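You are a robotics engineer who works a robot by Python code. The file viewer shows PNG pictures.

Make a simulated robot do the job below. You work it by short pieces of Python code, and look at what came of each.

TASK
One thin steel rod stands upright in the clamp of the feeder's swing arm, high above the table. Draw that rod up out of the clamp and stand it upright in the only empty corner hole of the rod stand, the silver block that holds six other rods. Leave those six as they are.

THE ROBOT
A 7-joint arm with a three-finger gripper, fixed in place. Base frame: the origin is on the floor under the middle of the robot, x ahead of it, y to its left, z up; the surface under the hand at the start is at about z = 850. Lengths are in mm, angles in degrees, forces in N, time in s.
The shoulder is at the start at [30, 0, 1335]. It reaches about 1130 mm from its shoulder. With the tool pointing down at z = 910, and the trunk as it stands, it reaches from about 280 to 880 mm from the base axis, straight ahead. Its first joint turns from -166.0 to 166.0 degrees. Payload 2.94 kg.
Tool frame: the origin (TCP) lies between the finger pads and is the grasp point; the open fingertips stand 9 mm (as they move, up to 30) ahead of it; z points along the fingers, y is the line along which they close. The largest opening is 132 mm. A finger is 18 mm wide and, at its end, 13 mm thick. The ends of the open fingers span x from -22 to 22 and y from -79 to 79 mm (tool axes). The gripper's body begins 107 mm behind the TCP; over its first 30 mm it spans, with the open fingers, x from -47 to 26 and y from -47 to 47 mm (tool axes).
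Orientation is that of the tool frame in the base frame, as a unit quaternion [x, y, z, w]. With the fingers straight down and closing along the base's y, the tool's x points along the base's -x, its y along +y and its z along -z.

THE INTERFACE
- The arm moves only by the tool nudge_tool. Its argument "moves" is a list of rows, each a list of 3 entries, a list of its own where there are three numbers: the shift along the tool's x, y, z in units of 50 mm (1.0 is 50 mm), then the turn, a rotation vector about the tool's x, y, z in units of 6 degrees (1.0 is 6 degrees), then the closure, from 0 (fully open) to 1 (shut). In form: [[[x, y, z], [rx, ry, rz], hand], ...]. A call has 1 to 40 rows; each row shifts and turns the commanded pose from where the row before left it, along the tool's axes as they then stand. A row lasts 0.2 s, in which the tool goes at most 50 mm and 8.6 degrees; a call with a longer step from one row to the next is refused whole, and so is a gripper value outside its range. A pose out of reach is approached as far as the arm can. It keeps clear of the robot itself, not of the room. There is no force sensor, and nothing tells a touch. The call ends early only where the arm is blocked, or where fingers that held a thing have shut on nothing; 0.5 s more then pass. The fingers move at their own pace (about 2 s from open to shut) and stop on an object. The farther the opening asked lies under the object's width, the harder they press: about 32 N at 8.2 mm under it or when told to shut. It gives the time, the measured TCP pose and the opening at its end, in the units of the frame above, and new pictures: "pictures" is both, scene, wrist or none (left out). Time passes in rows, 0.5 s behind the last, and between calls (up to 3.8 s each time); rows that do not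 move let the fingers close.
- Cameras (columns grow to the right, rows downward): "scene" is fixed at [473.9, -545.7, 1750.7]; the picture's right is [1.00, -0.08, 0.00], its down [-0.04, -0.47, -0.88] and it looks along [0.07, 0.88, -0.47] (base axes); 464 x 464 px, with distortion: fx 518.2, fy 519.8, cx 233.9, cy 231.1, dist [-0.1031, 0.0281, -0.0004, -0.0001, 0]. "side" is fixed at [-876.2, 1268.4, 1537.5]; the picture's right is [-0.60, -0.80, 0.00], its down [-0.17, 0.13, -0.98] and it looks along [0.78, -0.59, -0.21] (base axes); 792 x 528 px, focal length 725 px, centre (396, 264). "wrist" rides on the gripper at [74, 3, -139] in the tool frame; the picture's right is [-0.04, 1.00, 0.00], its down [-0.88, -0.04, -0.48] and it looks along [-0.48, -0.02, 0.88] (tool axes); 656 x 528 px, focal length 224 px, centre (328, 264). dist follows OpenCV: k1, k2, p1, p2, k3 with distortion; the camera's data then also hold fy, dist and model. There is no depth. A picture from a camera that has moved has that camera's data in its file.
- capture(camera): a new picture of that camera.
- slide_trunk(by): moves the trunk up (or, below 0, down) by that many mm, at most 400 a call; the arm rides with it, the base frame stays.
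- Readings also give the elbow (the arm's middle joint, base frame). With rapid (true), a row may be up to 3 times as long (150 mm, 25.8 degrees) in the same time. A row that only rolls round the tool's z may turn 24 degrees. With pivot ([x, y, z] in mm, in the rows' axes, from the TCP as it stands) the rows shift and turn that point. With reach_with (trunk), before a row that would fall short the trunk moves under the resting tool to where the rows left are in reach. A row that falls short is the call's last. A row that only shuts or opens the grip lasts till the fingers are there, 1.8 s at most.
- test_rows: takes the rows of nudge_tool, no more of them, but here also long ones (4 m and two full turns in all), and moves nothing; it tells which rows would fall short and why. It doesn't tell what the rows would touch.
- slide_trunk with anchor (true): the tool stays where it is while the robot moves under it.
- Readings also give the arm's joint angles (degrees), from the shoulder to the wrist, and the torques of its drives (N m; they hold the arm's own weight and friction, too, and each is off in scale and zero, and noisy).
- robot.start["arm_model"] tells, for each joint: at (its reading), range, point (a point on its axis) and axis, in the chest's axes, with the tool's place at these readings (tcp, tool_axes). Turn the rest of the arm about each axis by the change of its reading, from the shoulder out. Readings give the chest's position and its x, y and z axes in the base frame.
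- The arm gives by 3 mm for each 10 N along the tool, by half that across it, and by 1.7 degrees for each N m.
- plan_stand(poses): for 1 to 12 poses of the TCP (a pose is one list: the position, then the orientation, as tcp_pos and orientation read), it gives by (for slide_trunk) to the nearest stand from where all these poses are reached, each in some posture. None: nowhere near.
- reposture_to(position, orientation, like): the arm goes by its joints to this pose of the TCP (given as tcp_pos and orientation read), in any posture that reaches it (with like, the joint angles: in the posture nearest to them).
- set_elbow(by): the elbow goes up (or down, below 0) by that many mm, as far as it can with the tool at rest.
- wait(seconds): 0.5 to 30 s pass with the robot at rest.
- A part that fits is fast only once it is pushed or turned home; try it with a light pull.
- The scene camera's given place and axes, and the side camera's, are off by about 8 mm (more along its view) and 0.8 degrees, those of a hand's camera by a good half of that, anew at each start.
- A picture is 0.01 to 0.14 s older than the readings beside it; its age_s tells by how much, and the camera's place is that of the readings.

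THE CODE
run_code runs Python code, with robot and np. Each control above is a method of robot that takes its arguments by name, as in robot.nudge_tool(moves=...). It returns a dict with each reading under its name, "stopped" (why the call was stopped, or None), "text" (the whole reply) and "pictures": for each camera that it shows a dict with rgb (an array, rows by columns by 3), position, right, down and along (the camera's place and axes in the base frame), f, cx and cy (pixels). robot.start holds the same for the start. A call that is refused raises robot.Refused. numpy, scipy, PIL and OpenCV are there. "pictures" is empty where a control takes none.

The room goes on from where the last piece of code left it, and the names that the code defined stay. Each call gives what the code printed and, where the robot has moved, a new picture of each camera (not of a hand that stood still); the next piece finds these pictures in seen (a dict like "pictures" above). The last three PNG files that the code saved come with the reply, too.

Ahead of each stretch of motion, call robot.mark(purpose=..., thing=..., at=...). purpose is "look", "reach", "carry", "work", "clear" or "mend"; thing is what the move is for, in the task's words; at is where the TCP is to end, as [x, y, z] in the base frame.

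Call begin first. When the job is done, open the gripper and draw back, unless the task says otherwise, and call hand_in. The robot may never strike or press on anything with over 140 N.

Request:
begin()

```text
The code runs in /workdir/runs/start0.
clock: 0.0
tcp_pos: [339.8, 480.2, 1520.6]
orientation: [-0.001, 1.0, 0.0, -0.001]
width: 132.0
joint angles: [-57.2, 18.2, -8.0, 81.0, 0.0, 88.5, 57.2]
joint torques: [1.74, -22.22, -17.7, -12.6, 0.02, 0.12, -0.22]
elbow: [110.2, 128.7, 1762.5]
trunk travel left (down, up): [-398.0, 142.0]
chest position: [4.0, 6.5, 1333.8]
chest axes: [[1.0, -0.0002, -0.0027], [0.0002, 1.0, -0.0043], [0.0027, 0.0043, 1.0]]
at 0 s; pictures: scene, wrist, side
```

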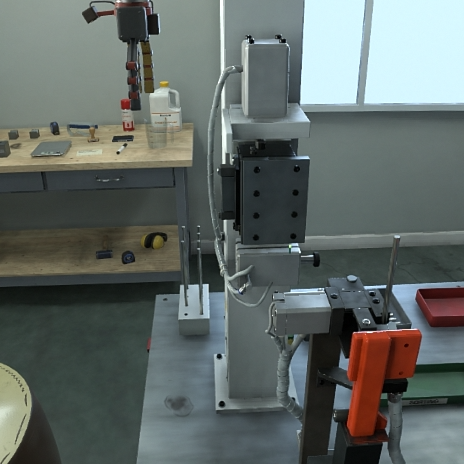

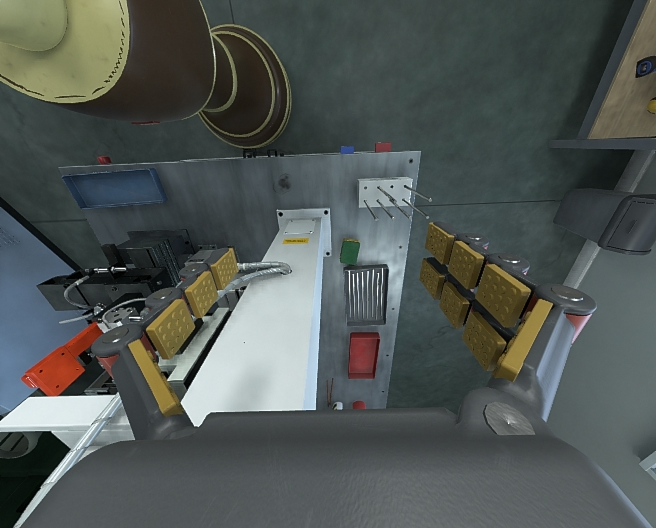

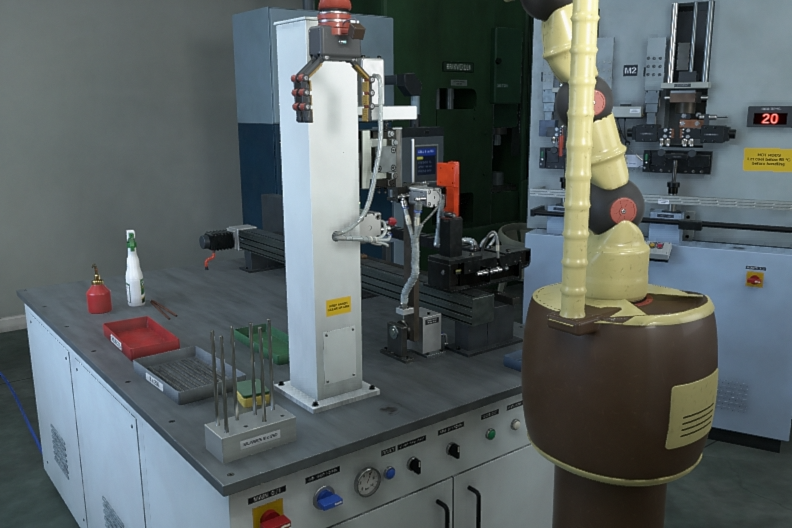

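```python
import numpy as np, cv2
from PIL import Image
s=robot.start
print(s.keys())
print(s['arm_model'])
for k,p in s['pictures'].items():
    print(k,{a:(b if a!='rgb' else b.shape) for a,b in p.items()})
def crop(p,box,sc,name):
    im=Image.fromarray(p['rgb'] if isinstance(p,dict) else p).crop(box)
    im=im.resize((im.width*sc,im.height*sc),Image.BICUBIC); im.save(name)
P=s['pictures']
crop(P['scene'],(300,210,464,400),5,'a.png')
crop(P['wrist'],(340,160,450,240),9,'b.png')
crop(P['side'],(180,300,320,480),5,'c.png')
```

```text
dict_keys(['stopped', 'text', 'clock', 'tcp_pos', 'orientation', 'width', 'joint angles', 'joint torques', 'elbow', 'trunk travel left (down, up)', 'chest position', 'chest axes', 'pictures', 'arm_model'])
{'at': [-57.24, 18.2, -7.97, 81.01, 0.02, 88.54, 57.25], 'range': [[-164.0, 164.0], [-84.0, 118.0], [-26.0, 95.0], [2.0, 147.0], [-164.0, 164.0], [-115.0, 115.0], [-172.0, 172.0]], 'point': [[26.9, -4.9, -176.9], [26.4, -5.7, 1.1], [63.7, 52.1, 213.9], [106.7, 119.0, 426.9], [178.6, 230.7, 466.3], [330.5, 466.7, 461.6], [330.8, 467.2, 391.6]], 'axis': [[0.0027, 0.0043, -1.0], [-0.8409, 0.5411, 0.0001], [-0.8409, 0.5411, 0.0001], [-0.8409, 0.5411, 0.0001], [0.5411, 0.8408, -0.0168], [-0.8409, 0.5411, 0.0004], [0.0044, 0.0074, -1.0]], 'slides': [False, False, False, False, False, False, False], 'tcp': [331.6, 468.7, 193.6], 'tool_axes': [[-1.0, 0.0002, -0.0044], [0.0002, 1.0, 0.0074], [0.0044, 0.0074, -1.0]]}
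scene {'position': array([ 473.9, -545.7, 1750.7]), 'right': array([ 0.9972, -0.0752,  0.    ]), 'down': array([-0.0351, -0.466 , -0.8841]), 'along': array([ 0.0665,  0.8816, -0.4673]), 'f': 518.2, 'cx': 233.9, 'cy': 231.1, 'fy': 519.8, 'dist': array([-1.031e-01,  2.810e-02, -4.000e-04, -1.000e-04,  0.000e+00]), 'model': 'radial', 'age_s': 0.025, 'rgb': (464, 464, 3)}
wrist {'position': array([ 264.5,  485.2, 1659.5]), 'right': array([ 0.0439,  0.999 , -0.0023]), 'down': array([ 0.8796, -0.0376,  0.4741]), 'along': array([ 0.4735, -0.0228, -0.8805]), 'f': 224.5, 'cx': 328.0, 'cy': 264.0, 'age_s': 0.037, 'rgb': (528, 656, 3)}
side {'position': array([-876.2, 1268.4, 1537.5]), 'right': array([-0.6011, -0.7992,  0.    ]), 'down': array([-0.1697,  0.1276, -0.9772]), 'along': array([ 0.781 , -0.5873, -0.2124]), 'f': 725.3, 'cx': 396.0, 'cy': 264.0, 'age_s': 0.04, 'rgb': (528, 792, 3)}
at 0 s; pictures: a.png, b.png, c.png
```

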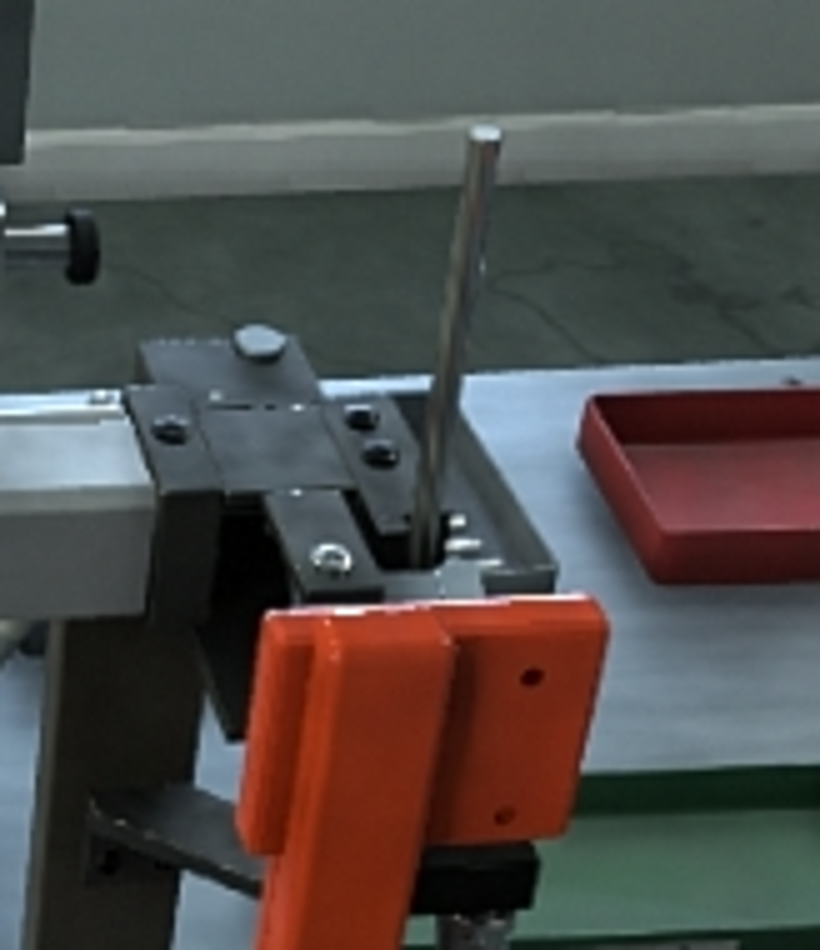

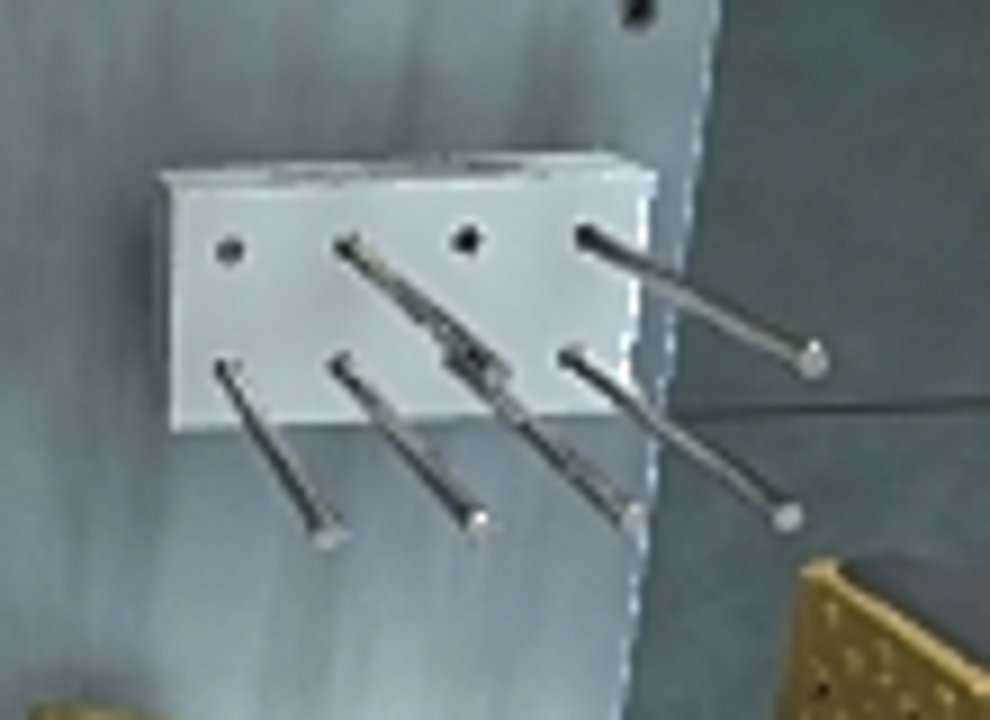

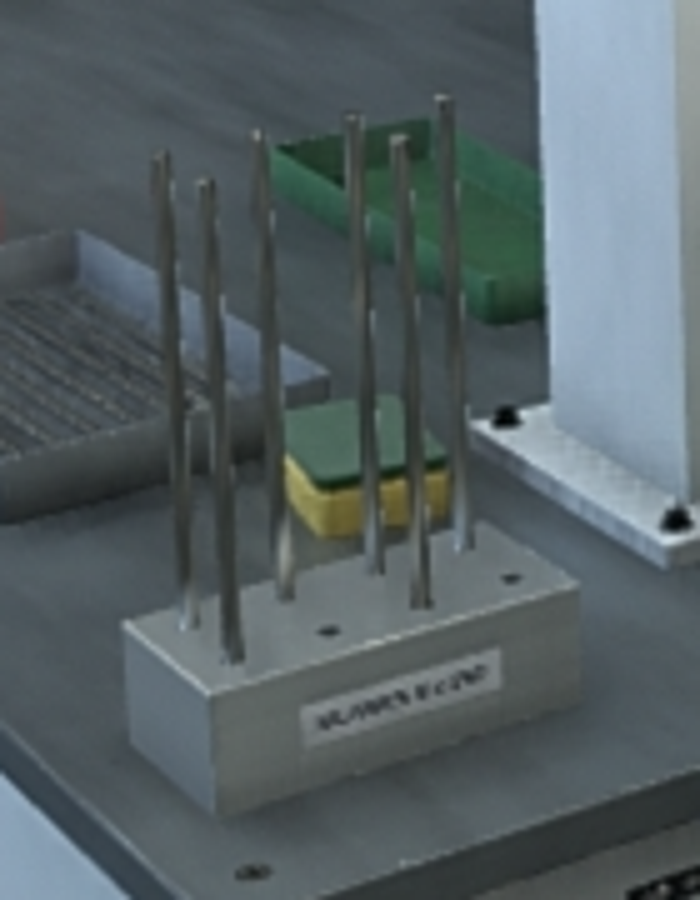

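```python
crop(P['side'],(350,110,500,270),6,'a.png')
crop(P['wrist'],(10,240,190,410),5,'b.png')
crop(P['scene'],(150,210,250,350),7,'c.png')
```

```text
at 0 s; pictures: a.png, b.png, c.png
```

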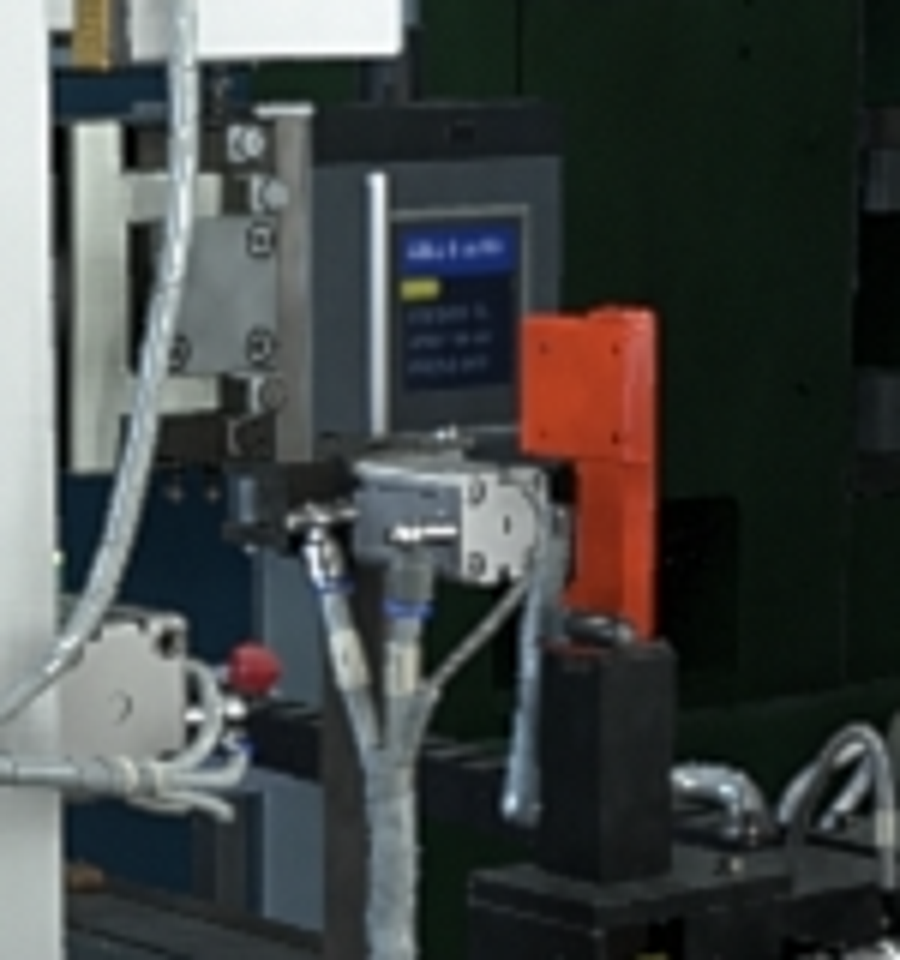

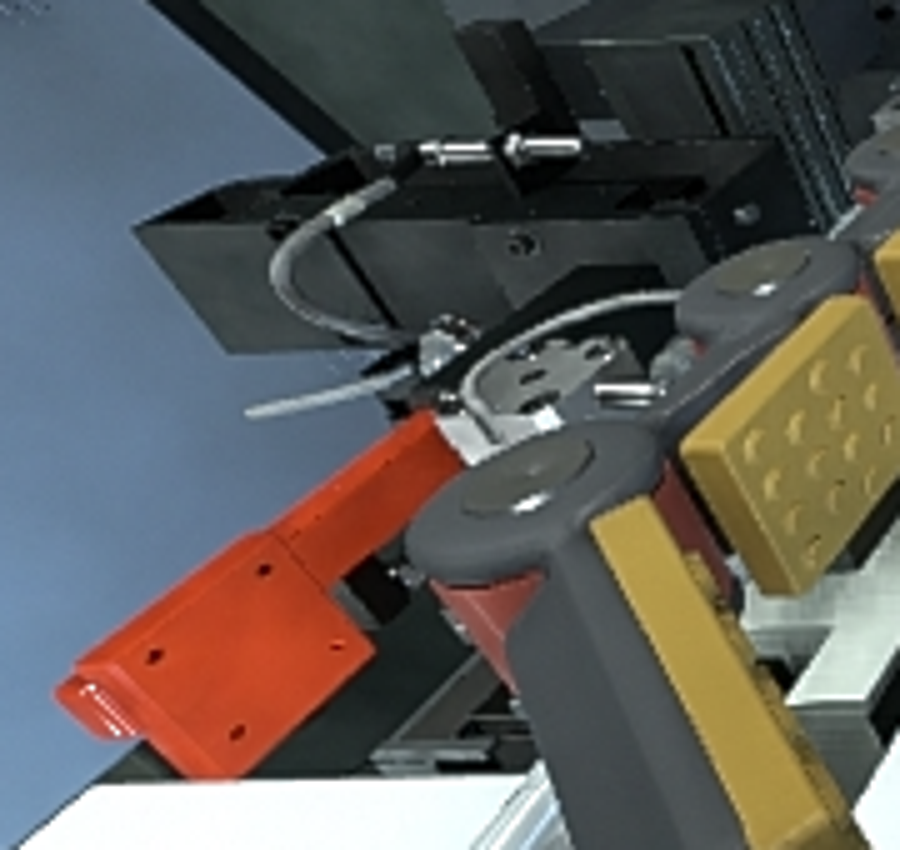

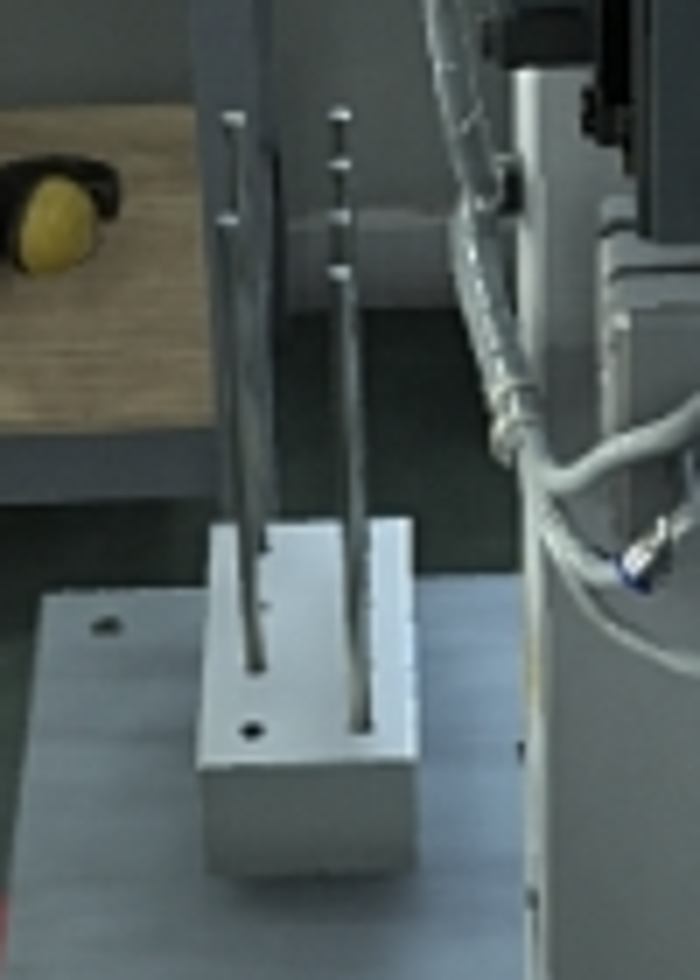

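```python
from scipy.spatial.transform import Rotation as Rot
from scipy.optimize import least_squares
np.set_printoptions(precision=2,suppress=True,linewidth=150)
def camR(p): return np.stack([p['right'],p['down'],p['along']],1)
def ray(p,uv):
    K=np.array([[p['f'],0,p['cx']],[0,p.get('fy',p['f']),p['cy']],[0,0,1]])
    d=np.array(p.get('dist',np.zeros(5)),float)
    n=cv2.undistortPoints(np.array([[uv]],float),K,d)[0,0]
    v=camR(p)@np.array([n[0],n[1],1]); return np.array(p['position'],float),v/np.linalg.norm(v)
def proj(p,X):
    X=np.atleast_2d(np.array(X,float)); c=(X-p['position'])@camR(p)
    x=c[:,0]/c[:,2]; y=c[:,1]/c[:,2]
    if 'dist' in p:
        k1,k2,p1,p2,k3=p['dist']; r2=x*x+y*y; k=1+k1*r2+k2*r2**2+k3*r2**3
        x,y=x*k+2*p1*x*y+p2*(r2+2*x*x), y*k+p1*(r2+2*y*y)+2*p2*x*y
    return np.stack([p['f']*x+p['cx'],p.get('fy',p['f'])*y+p['cy']],1).squeeze()
def tri(obs):
    A=np.zeros((3,3));b=np.zeros(3)
    for p,uv in obs:
        o,d=ray(p,uv);M=np.eye(3)-np.outer(d,d);A+=M;b+=M@o
    X=np.linalg.solve(A,b)
    return X,[ (proj(p,X)-uv).round(1) for p,uv in obs]
def onz(p,uv,z):
    o,d=ray(p,uv); return o+d*(z-o[2])/d[2]
sc,wr,sd=P['scene'],P['wrist'],P['side']
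f=lambda b,s:(lambda x,y:(b[0]+x/s,b[1]+y/s))
S1=f((300,210),5);W1=f((340,160),9);D1=f((180,300),5);D2=f((350,110),6);W2=f((10,240),5);S2=f((150,210),7)
print('rod top',tri([(sc,S1(485,133)),(sd,D2(376,175))]))
print('rod top3',tri([(sc,S1(485,133)),(sd,D2(376,175)),(wr,W2(247,413))]))
print('hole',tri([(sc,S2(252,731)),(sd,D1(512,579)),(wr,W1(230,250))]))
print('hole far r',tri([(sc,S2(361,728)),(sd,D1(464,547)),(wr,W1(223,369))]))
print('hole n2',tri([(sc,S2(256,667)),(sd,D1(422,605)),(wr,W1(345,246))]))
print('top far r',tri([(sc,S2(340,272)),(sd,D1(443,98)),(wr,W1(327,536))]))
print('top near l',tri([(sc,S2(233,119)),(sd,D1(205,181)),(wr,W1(812,358))]))
print('top far l',tri([(sc,S2(340,114)),(sd,D1(160,153)),(wr,W1(788,516))]))
print('corner nr',tri([(sc,S2(198,766)),(sd,D1(579,583)),(wr,W1(170,184))]))
print('corner fl',tri([(sc,S2(413,519)),(sd,D1(123,624)),(wr,W1(628,412))]))
print('corner nl',tri([(sc,S2(211,524)),(sd,D1(212,694)),(wr,W1(652,172))]))
print('table screw',tri([(sc,S2(107,625)),(sd,D1(252,872)),(wr,W1(637,10))]))
print('orange tl',tri([(sc,S1(597,597)),(sd,D2(522,316))]))
print('orange tr',tri([(sc,S1(265,611)),(sd,D2(640,318))]))
```

```text
rod top (array([ 722.59,    6.36, 1445.68]), [array([ 0.9, -2.6]), array([0.5, 1.2])])
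rod top3 (array([ 637.27,   11.53, 1419.11]), [array([-68. ,  16.4]), array([18.7, 12.4]), array([11.9, 71.8])])
hole (array([414.6 , 599.91, 892.95]), [array([-5.4,  0.1]), array([-0.4,  1.7]), array([-0.4,  5. ])])
hole far r (array([457.66, 599.45, 892.01]), [array([-5.2,  0.2]), array([-0.1,  1.8]), array([-0.3,  4.8])])
hole n2 (array([415.45, 641.9 , 892.57]), [array([-5.5,  0.2]), array([-0.5,  1.6]), array([-0.5,  5.2])])
top far r (array([ 457.89,  601.22, 1094.82]), [array([-4.9,  0.4]), array([-0.2,  1.9]), array([-0.2,  5.4])])
top near l (array([ 414.71,  729.28, 1094.35]), [array([-5.6, -0.2]), array([-1.4,  2. ]), array([-1.9,  6.4])])
top far l (array([ 458.14,  729.6 , 1094.63]), [array([-5.1, -0.2]), array([-1.5,  2.1]), array([-1.8,  5.6])])
corner nr (array([392.63, 578.68, 893.24]), [array([-6. ,  0.1]), array([0.1, 1.8]), array([-0. ,  5.8])])
corner fl (array([480.97, 749.55, 889.44]), [array([-5.4, -0.1]), array([-2.3,  1.8]), array([-2. ,  4.7])])
corner nl (array([394.52, 747.55, 892.  ]), [array([-5.6,  0. ]), array([-2. ,  1.4]), array([-1.7,  5.3])])
table screw (array([346.2 , 754.04, 838.08]), [array([-5.7, -0.1]), array([-1.5,  1.4]), array([-1.4,  5.6])])
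orange tl (array([ 727.63,  -88.76, 1375.44]), [array([ 1.7, -3.9]), array([1. , 1.5])])
orange tr (array([ 646.29,  -91.88, 1379.62]), [array([ 1.8, -3.8]), array([1. , 1.4])])
at 0 s; pictures: none, as the robot has not moved
```

```python
crop(wr,(400,200,610,420),5,'a.png')
crop(wr,(80,230,260,430),5,'b.png')
a=Image.fromarray(sd['rgb']).crop((275,0,395,135)).resize((720,810),Image.BICUBIC)
b=Image.fromarray(sc['rgb']).crop((70,0,190,135)).resize((720,810),Image.BICUBIC)
Image.fromarray(np.hstack([a,b])).save('c.png')
```

```text
at 0 s; pictures: a.png, b.png, c.png
```

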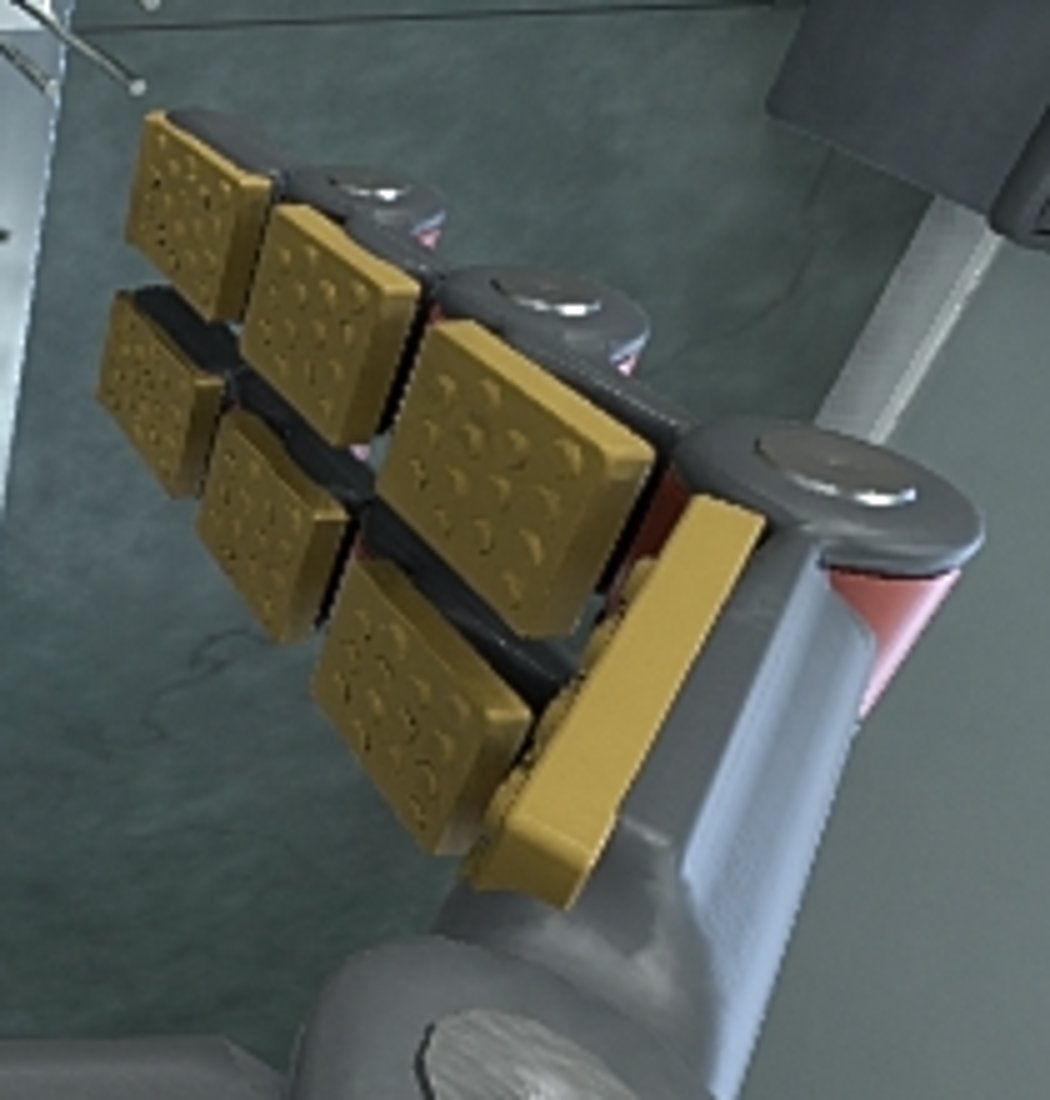

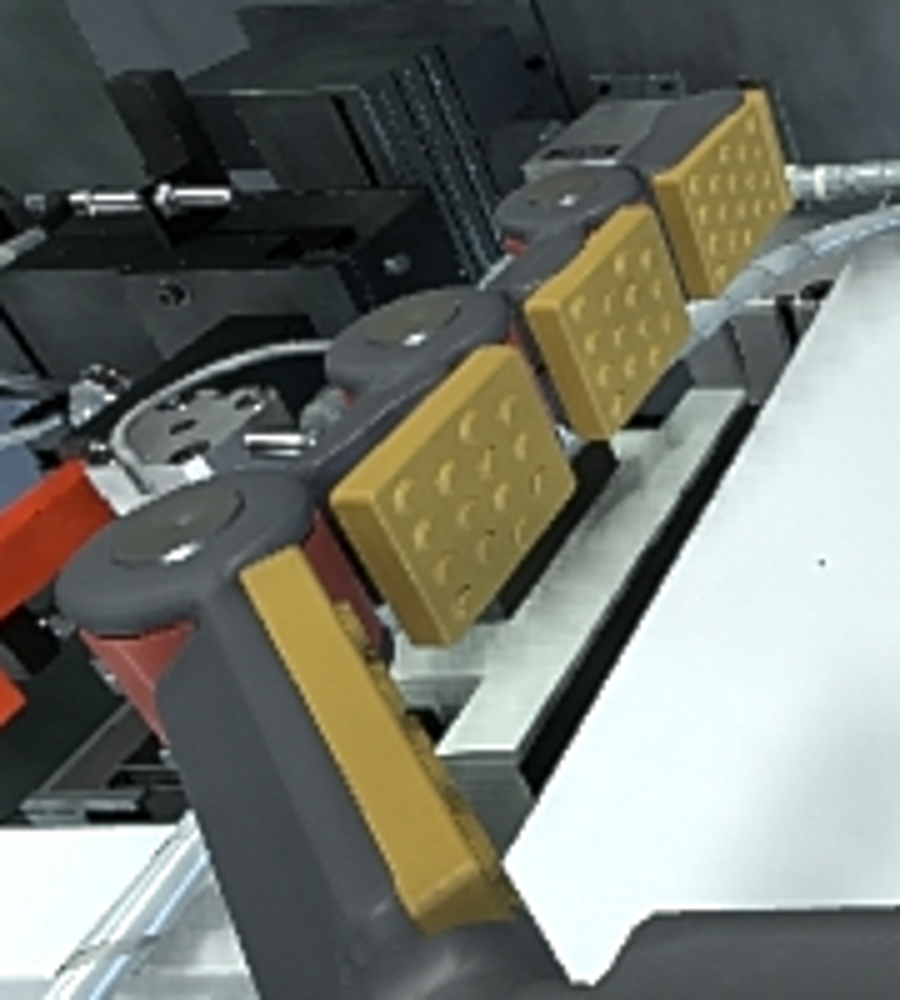

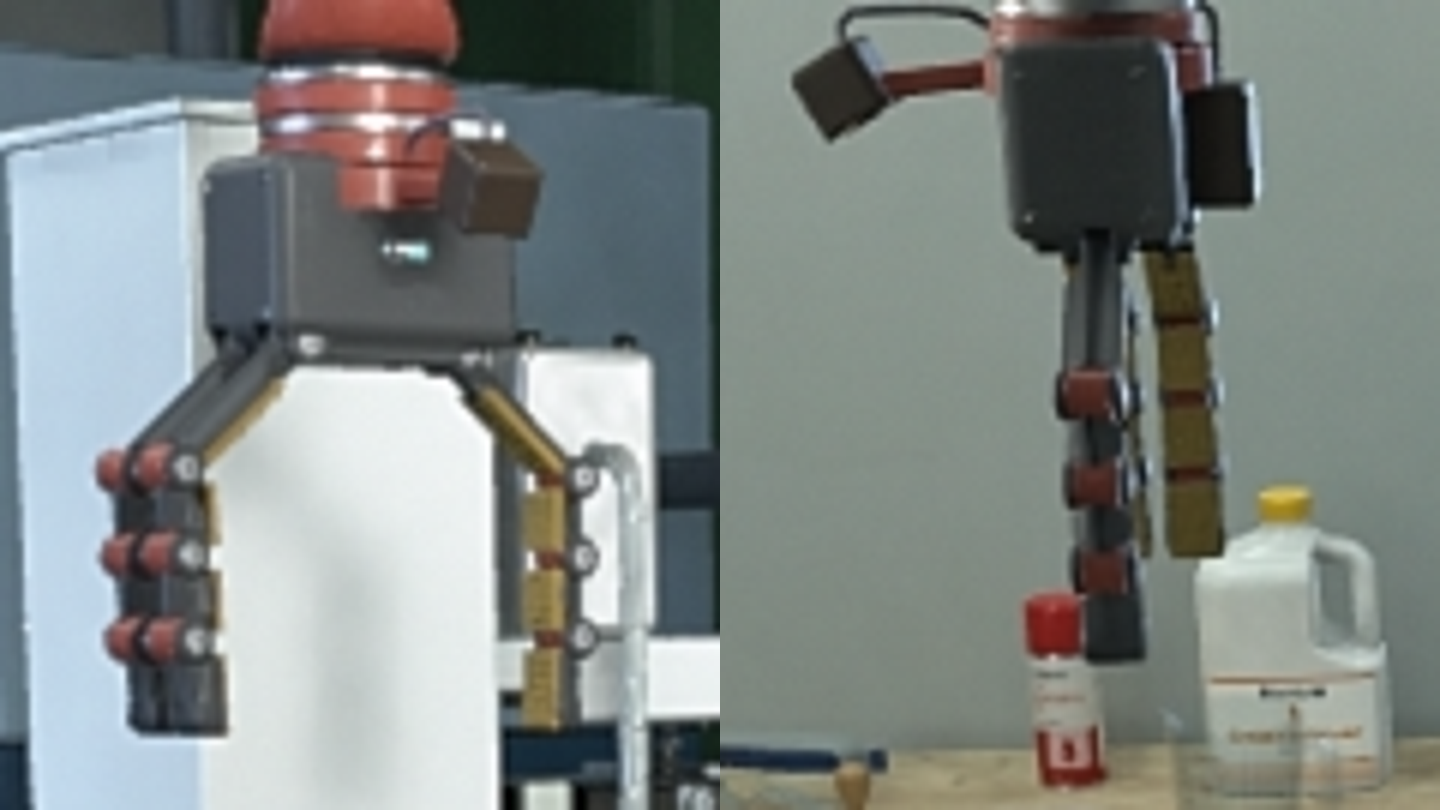

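```python
def pose(r): return np.array(r['tcp_pos'],float),Rot.from_quat(r['orientation']).as_matrix()
t0,R0=pose(s)
print(s['tcp_pos'],s['orientation'])
cpos=R0.T@(wr['position']-t0); cR=R0.T@camR(wr)
np.set_printoptions(precision=4);print(cpos,cR);np.set_printoptions(precision=2)
tc=dict(position=cpos,right=cR[:,0],down=cR[:,1],along=cR[:,2],f=wr['f'],cx=328,cy=264)
def onplane(p,uv,ax,val):
    o,d=ray(p,uv); return o+d*(val-o[ax])/d[ax]
A=f((400,200),5);B=f((80,230),5)
for q in [(148,117),(127,243),(247,188),(213,320),(117,296),(97,392),(200,386),(176,496),(277,213),(240,350),(388,295),(335,445),(437,328),(377,490),(610,465),(525,635)]:
    print('R',q,onplane(tc,A(*q),1,66))
for q in [(764,94),(793,200),(675,181),(712,295),(651,210),(691,335),(553,308),(608,438),(518,350),(577,487),(368,503),(447,645)]:
    print('L',q,onplane(tc,B(*q),1,-66))
crop(sc,(190,0,340,320),3,'a.png'); crop(sd,(260,0,480,280),4,'b.png');crop(sd,(235,422,285,455),16,'c.png')
```

```text
[339.8, 480.2, 1520.6] [-0.001, 1.0, 0.0, -0.001]
[  75.5675    5.1509 -138.7491] [[-0.0459 -0.8786 -0.4752]
 [ 0.9989 -0.0394 -0.0237]
 [ 0.0022 -0.4759  0.8796]]
R (148, 117) [28.46 66.   -3.67]
R (127, 243) [11.39 66.   -3.99]
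R (247, 188) [ 29.24  66.   -29.36]
R (213, 320) [ 13.16  66.   -28.52]
R (117, 296) [ 3.45 66.   -3.79]
R (97, 392) [-12.45  66.    -2.8 ]
R (200, 386) [  4.73  66.   -28.89]
R (176, 496) [-10.85  66.   -29.05]
R (277, 213) [ 29.11  66.   -35.7 ]
R (240, 350) [ 13.03  66.   -35.01]
R (388, 295) [ 29.54  66.   -54.34]
R (335, 445) [ 13.57  66.   -53.41]
R (437, 328) [ 29.92  66.   -60.8 ]
R (377, 490) [ 13.53  66.   -60.14]
R (610, 465) [ 29.74  66.   -78.95]
R (525, 635) [ 14.3  66.  -78.3]
L (764, 94) [ 12.16 -66.     6.99]
L (793, 200) [ -5.32 -66.     7.05]
L (675, 181) [ 13.36 -66.   -20.76]
L (712, 295) [ -3.22 -66.   -20.8 ]
L (651, 210) [ 13.08 -66.   -27.17]
L (691, 335) [ -4.35 -66.   -27.71]
L (553, 308) [ 13.85 -66.   -47.61]
L (608, 438) [ -3.18 -66.   -47.39]
L (518, 350) [ 13.51 -66.   -53.92]
L (577, 487) [ -3.71 -66.   -54.05]
L (368, 503) [ 14.17 -66.   -74.15]
L (447, 645) [ -2.11 -66.   -74.22]
at 0 s; pictures: a.png, b.png, c.png
```

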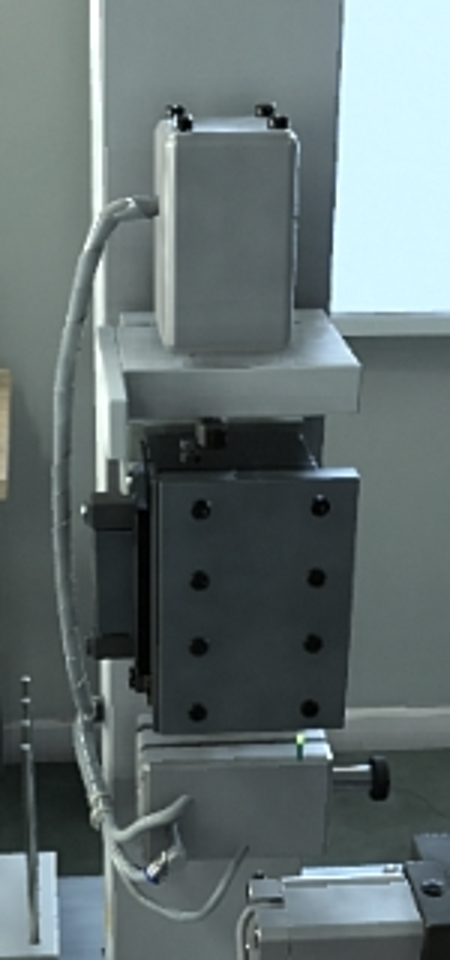

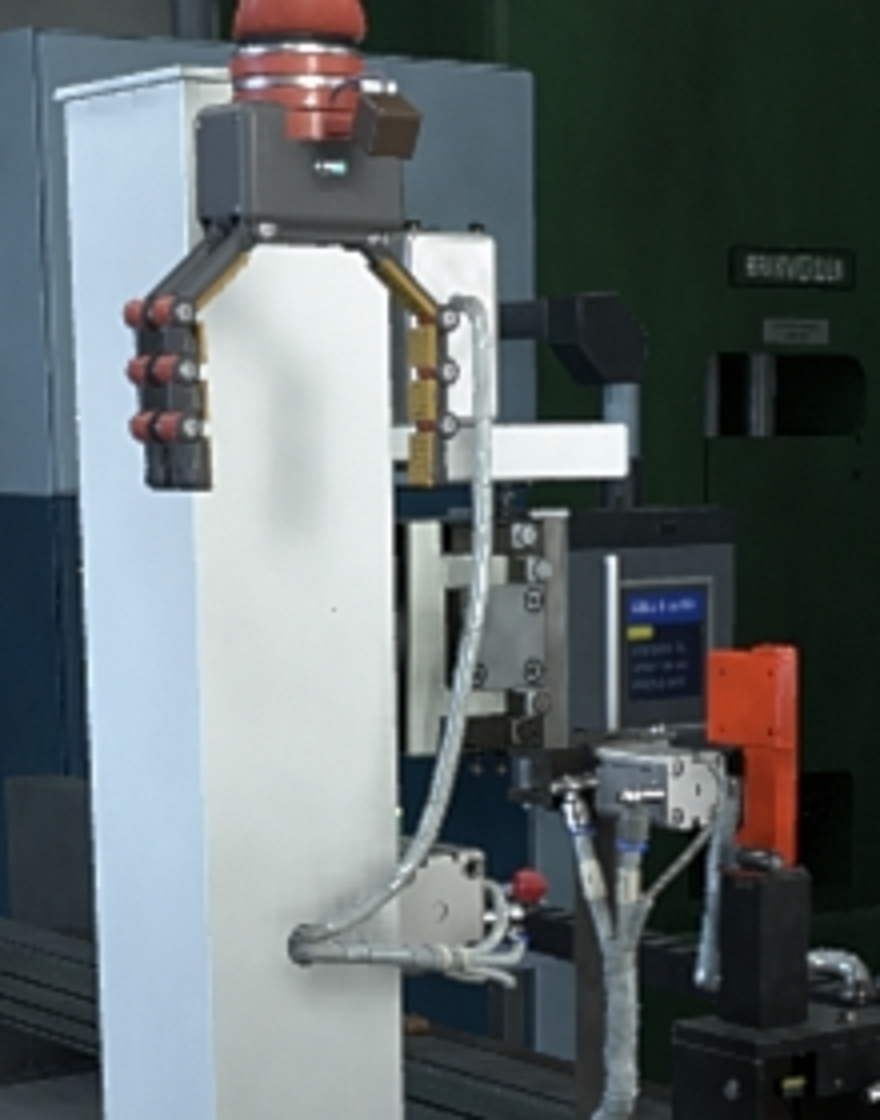

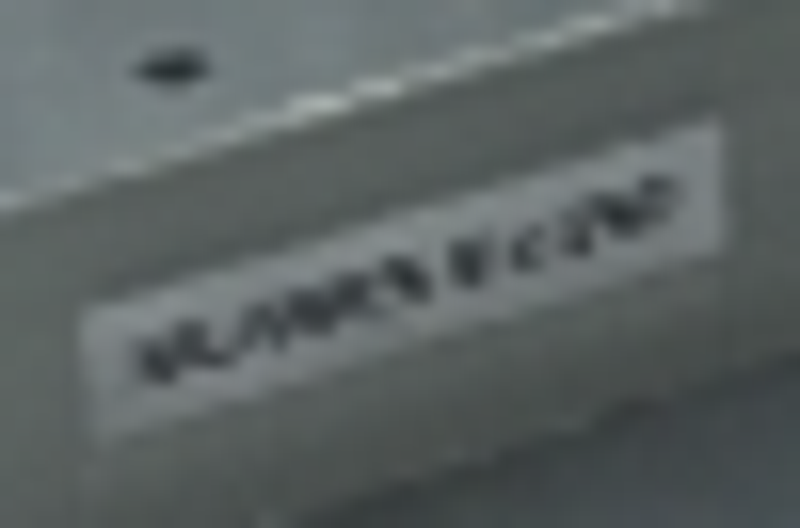

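```python
S3=f((190,0),3);D3=f((260,0),4)
print('shelf front-left top',tri([(sc,S3(127,365)),(sd,D3(490,426))]))
print('shelf front-right top',tri([(sc,S3(360,364)),(sd,D3(627,425))]))
print('shelf front-left top b',tri([(sc,S3(127,365)),(sd,D3(627,425))]))
print('plate top-left',tri([(sc,S3(160,477)),(sd,D3(567,513))]))
print('plate bottom-left',tri([(sc,S3(160,733)),(sd,D3(567,748))]))
print('motor tl',tri([(sc,S3(168,138)),(sd,D3(495,237))]))
print('cyl near corner top',tri([(sc,S3(255,905)),(sd,D3(725,757))]))
print('cable',tri([(sc,S3(58,500)),(sd,D3(480,560))]))
print('col base bolt',tri([(sc,(222,403)),(sd,(372,386)),(wr,(280,213))]))
print('col base bolt',tri([(sc,(220,356)),(sd,(315,404)),(wr,(326,211))]))
print('clamp pin',tri([(sc,S1(260,340)),(sd,D2(285,458))]))
print('clamp bolt',tri([(sc,S1(330,558)),(sd,D2(447,432))]))
padobs=[(A(148,117),1,1,1,0),(A(127,243),1,1,-1,0),(A(247,188),1,1,1,1),(A(213,320),1,1,-1,1),(A(117,296),1,-1,1,0),(A(97,392),1,-1,-1,0),(A(200,386),1,-1,1,1),(A(176,496),1,-1,-1,1),(A(277,213),1,1,1,2),(A(240,350),1,1,-1,2),(A(388,295),1,1,1,3),(A(335,445),1,1,-1,3),(A(437,328),1,1,1,4),(A(377,490),1,1,-1,4),(A(610,465),1,1,1,5),(A(525,635),1,1,-1,5)]
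for i,q in enumerate([(764,94),(793,200),(675,181),(712,295),(651,210),(691,335),(553,308),(608,438),(518,350),(577,487),(368,503),(447,645)]):
    padobs.append((B(*q),-1,0,1-2*(i%2),i//2))
def adj(p,d):
    R=camR(p); q=dict(p); q['position']=p['position']+R@d[:3]; R2=R@Rot.from_rotvec(np.radians(d[3:6])).as_matrix()
    q['right'],q['down'],q['along']=R2.T; return q
def padres(d,g):
    c=adj(tc,d); w,xc=g[:2]; z=np.r_[g[2:8]]
    return np.concatenate([proj(c,[k*xc+e*w,sy*66,z[j]])-uv for uv,sy,k,e,j in padobs])
g0=np.array([8.5,13,8.5,-19,-26,-46,-53,-73.])
r=least_squares(lambda x:np.r_[padres(x[:6],x[6:])/0.6,x[:3]/4,x[3:6]/0.5,(x[8]-8.5)/0.7],np.r_[np.zeros(6),g0])
print(r.x,np.std(r.fun),adj(tc,r.x[:6])['position'])
```

```text
shelf front-left top (array([ 532.28,  246.24, 1530.93]), [array([ 0.7, -4.2]), array([0.8, 2.8])])
shelf front-right top (array([ 615.98,   85.58, 1552.75]), [array([-2.4, 12.3]), array([-1.9, -5.9])])
shelf front-left top b (array([ 523.48,  155.91, 1543.67]), [array([-0.8,  4.5]), array([-0.9, -2.5])])
plate top-left (array([ 543.11,  183.48, 1485.32]), [array([ 0.1, -0.3]), array([-0. ,  0.2])])
plate bottom-left (array([ 544.54,  181.31, 1341.99]), [array([ 0.3, -0.8]), array([0.2, 0.5])])
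motor tl (array([ 550.13,  231.38, 1643.01]), [array([ 0. , -1.7]), array([0.1, 1.1])])
cyl near corner top (array([ 572.9 ,   33.29, 1327.83]), [array([-1.2,  2.4]), array([-1., -1.])])
cable (array([ 497.6 ,  275.15, 1451.31]), [array([ 1.8, -6.7]), array([2.1, 4.6])])
col base bolt (array([497.18, 302.83, 861.2 ]), [array([-6. ,  0.1]), array([2.1, 1.9]), array([1.3, 5.1])])
col base bolt (array([499.17, 467.35, 855.38]), [array([-6.1,  0.4]), array([0.9, 2.1]), array([0.4, 5.3])])
clamp pin (array([ 696.38,   83.16, 1328.1 ]), [array([-0.9,  2.1]), array([-0.8, -1. ])])
clamp bolt (array([ 691.54,  -12.5 , 1328.91]), [array([ 1.1, -2.3]), array([0.7, 1. ])])
[ -2.81   5.04   9.34   1.05   0.26  -0.4    8.14  12.59   8.32 -17.39 -24.4  -43.51 -50.2  -69.28] 1.024434949348185 [  66.83    1.93 -132.94]
at 0 s; pictures: none, as the robot has not moved
```

```python
from scipy.interpolate import CubicSpline, PchipInterpolator
def Rtool(az,tilt,roll=0):
    # tilt: below horizontal; tool x points down/back, y to the left
    return (Rot.from_euler('z',az,degrees=True)*Rot.from_euler('y',90+tilt,degrees=True)*Rot.from_euler('z',roll,degrees=True)).as_matrix()
def azof(p): return np.degrees(np.arctan2(p[1],p[0]-30))
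print(Rtool(57.17,90,57.17))
def rows_for(start,poses,cl):
    p,R=start; rows=[]
    cl=np.broadcast_to(cl,len(poses))
    for (q,Q),c in zip(poses,cl):
        rows.append([(R.T@(q-p)/50).tolist(),(Rot.from_matrix(R.T@Q).as_rotvec(degrees=True)/6).tolist(),float(c)]); p,R=q,Q
    return rows
boxes={'column':([500,300,840],[650,480,1760]),'head':([520,180,1200],[665,320,1660]),'cable':([485,230,1120],[540,400,1620]),
 'clamp':([555,-30,840],[750,110,1338]),'orange':([640,-115,1100],[735,-80,1385]),'table':([320,-900,700],[1500,790,855]),'black':([500,-300,840],[800,-30,1220])}
def handpts(w):
    pts=[[x,y,z] for x in(-22,22) for y in(-w/2-17,w/2+17) for z in(30,0,-40,-70)]
    pts+=[[x,y,z] for x in(-50,30) for y in(-50,0,50) for z in(-107,-170)]
    pts+=[[x,y,z] for x in(95,) for y in(-20,20) for z in(-130,-170)]
    pts+=[[x,y,z] for x in(-60,60) for y in(-60,60) for z in(-230,-320)]
    return np.array(pts,float)
def clear(poses,w,extra=None):
    out={}
    for i,(p,R) in enumerate(poses):
        h=handpts(np.broadcast_to(w,len(poses))[i])
        if extra is not None: h=np.vstack([h,extra])
        X=h@R.T+p
        for k,(lo,hi) in boxes.items():
            d=np.linalg.norm(np.maximum(0,np.maximum(np.array(lo)-X,X-np.array(hi))),axis=1).min()
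            if k not in out or d<out[k][0]: out[k]=(round(d),i)
    return out
def ease(n):
    u=np.arange(1,n+1)/n; return 0.75*(3*u**2-2*u**3)+0.25*u
def bez(C,u):
    C=[np.array(c,float) for c in C]
    while len(C)>1: C=[a*(1-u)+b*u for a,b in zip(C[:-1],C[1:])]
    return C[0]
cmd=(np.array([340.,480.5,1520.5]),Rtool(0,90))
U=ease(18); path=[]
for u in U:
    p=bez([cmd[0],[350,300,1520],[380,90,1510],[520,30,1475]],u)
    path.append((p,Rtool(azof(p),90-50*u,57.17*(1-u))))
cl=np.minimum(0.62,np.arange(1,19)*0.08)
rows=rows_for(cmd,path,cl)
print(max(np.linalg.norm(r[0]) for r in rows),max(np.linalg.norm(r[1])*6 for r in rows))
print(clear(path,132*(1-cl)))
ext=[(np.array(p,float),Rtool(azof(p),40)) for p in [(640,6,1425),(709,6,1392),(709,6,1560),(480,30,1560),(400,200,1500),(340,380,1350),(360,520,1150),(408,589,1100),(408,589,1040)]]
print(robot.test_rows(moves=rows_for(cmd,path+ext,0.6))['text'])
```

```text
[[-1. -0.  0.]
 [ 0.  1.  0.]
 [-0.  0. -1.]]
0.8097449947971733 4.579228124475176
{'column': (100, 8), 'head': (64, 12), 'cable': (61, 9), 'clamp': (104, 17), 'orange': (138, 17), 'table': (584, 17), 'black': (220, 17)}
every row is in reach
at 0 s; pictures: scene, wrist, side
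```

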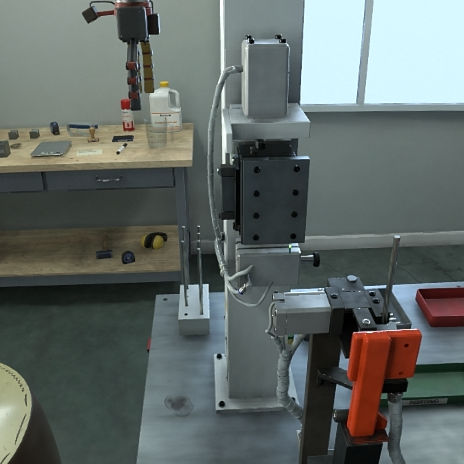

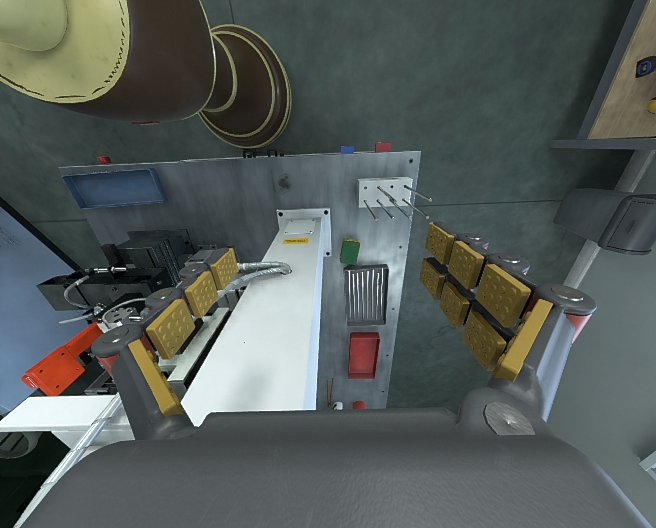

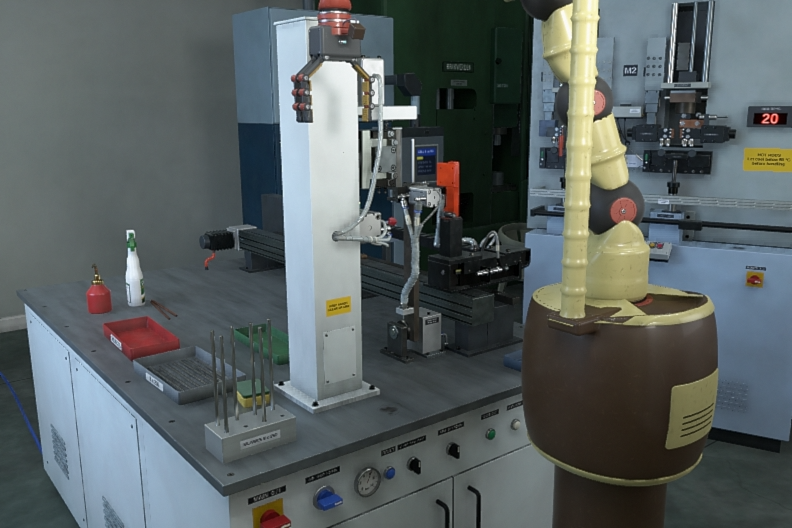

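```python
LOG=[dict(r=s,pics=P,cmd=cmd)]
def go(path,cl,**kw):
    global cmd
    rows=rows_for(cmd,path,cl)
    r=robot.nudge_tool(moves=rows,**kw); cmd=path[-1]
    print(r['text'])
    p,R=pose(r); print('cmd',cmd[0],'err',p-cmd[0],Rot.from_matrix(R@cmd[1].T).as_rotvec(degrees=True))
    LOG.append(dict(r=r,cmd=cmd)); return r
robot.mark(purpose='reach',thing='steel rod in the clamp',at=[520,30,1475])
r=go(path,cl)
```

```text
clock: 4.9
tcp_pos: [519.6, 29.8, 1475.3]
orientation: [-0.029, 0.907, 0.012, 0.419]
width: 50.0
joint angles: [-3.2, -22.7, 4.7, 129.9, 1.1, 18.4, -1.4]
joint torques: [1.69, -5.18, -13.2, -13.66, -0.02, -1.66, -0.15]
elbow: [-87.7, -5.3, 1765.2]
joints allow a turn about the tool's z of: [170.0, -170.0]
trunk travel left (down, up): [-398.0, 142.0]
chest position: [2.5, 1.1, 1333.6]
chest axes: [[1.0, 0.0, -0.0016], [0.0, 1.0, -0.001], [0.0016, 0.001, 1.0]]
cmd [ 520.   30. 1475.] err [-0.4 -0.2  0.3] [-0.17  0.4   0.09]
at 5 s; pictures: scene, wrist, side
```

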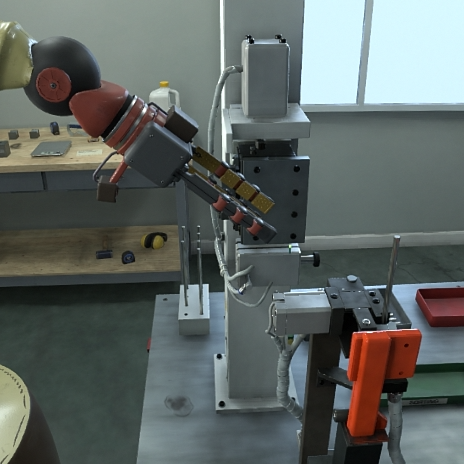

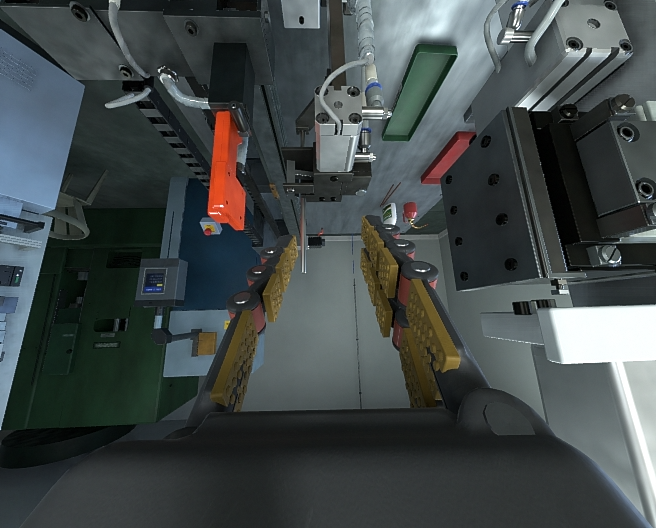

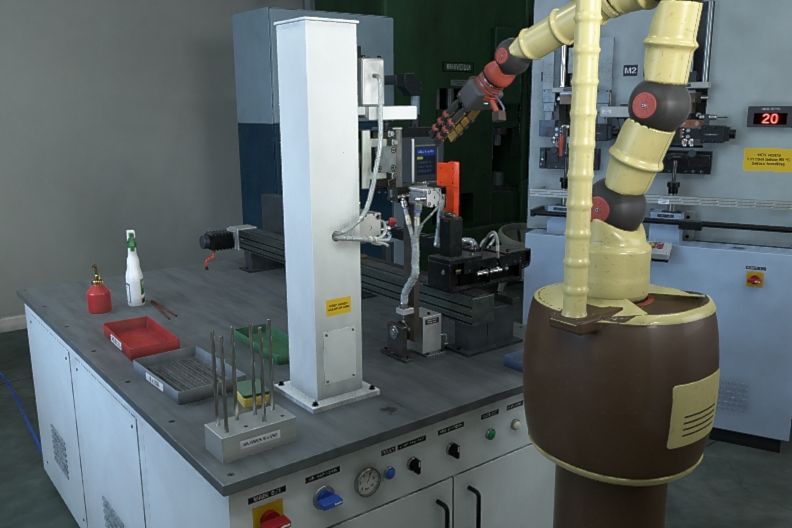

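```python
LOG[-1]['pics']=dict(seen); w1=seen['wrist']
t1,R1=pose(r)
np.set_printoptions(precision=4);print(R1.T@(w1['position']-t1),R1.T@camR(w1),w1['position']);np.set_printoptions(precision=2)
print(proj(w1,[722.6,6.4,1445.7]))
crop(w1,(250,130,410,290),6,'a.png'); crop(seen['scene'],(170,130,290,250),7,'b.png'); crop(seen['side'],(400,70,520,190),7,'c.png')
```

```text
[  76.2033    3.125  -140.4076] [[-0.0443 -0.878  -0.4766]
 [ 0.999  -0.0395 -0.02  ]
 [-0.0013 -0.4771  0.8789]] [ 363.4   23.2 1508.3]
[308.63 272.57]
at 5 s; pictures: a.png, b.png, c.png
```

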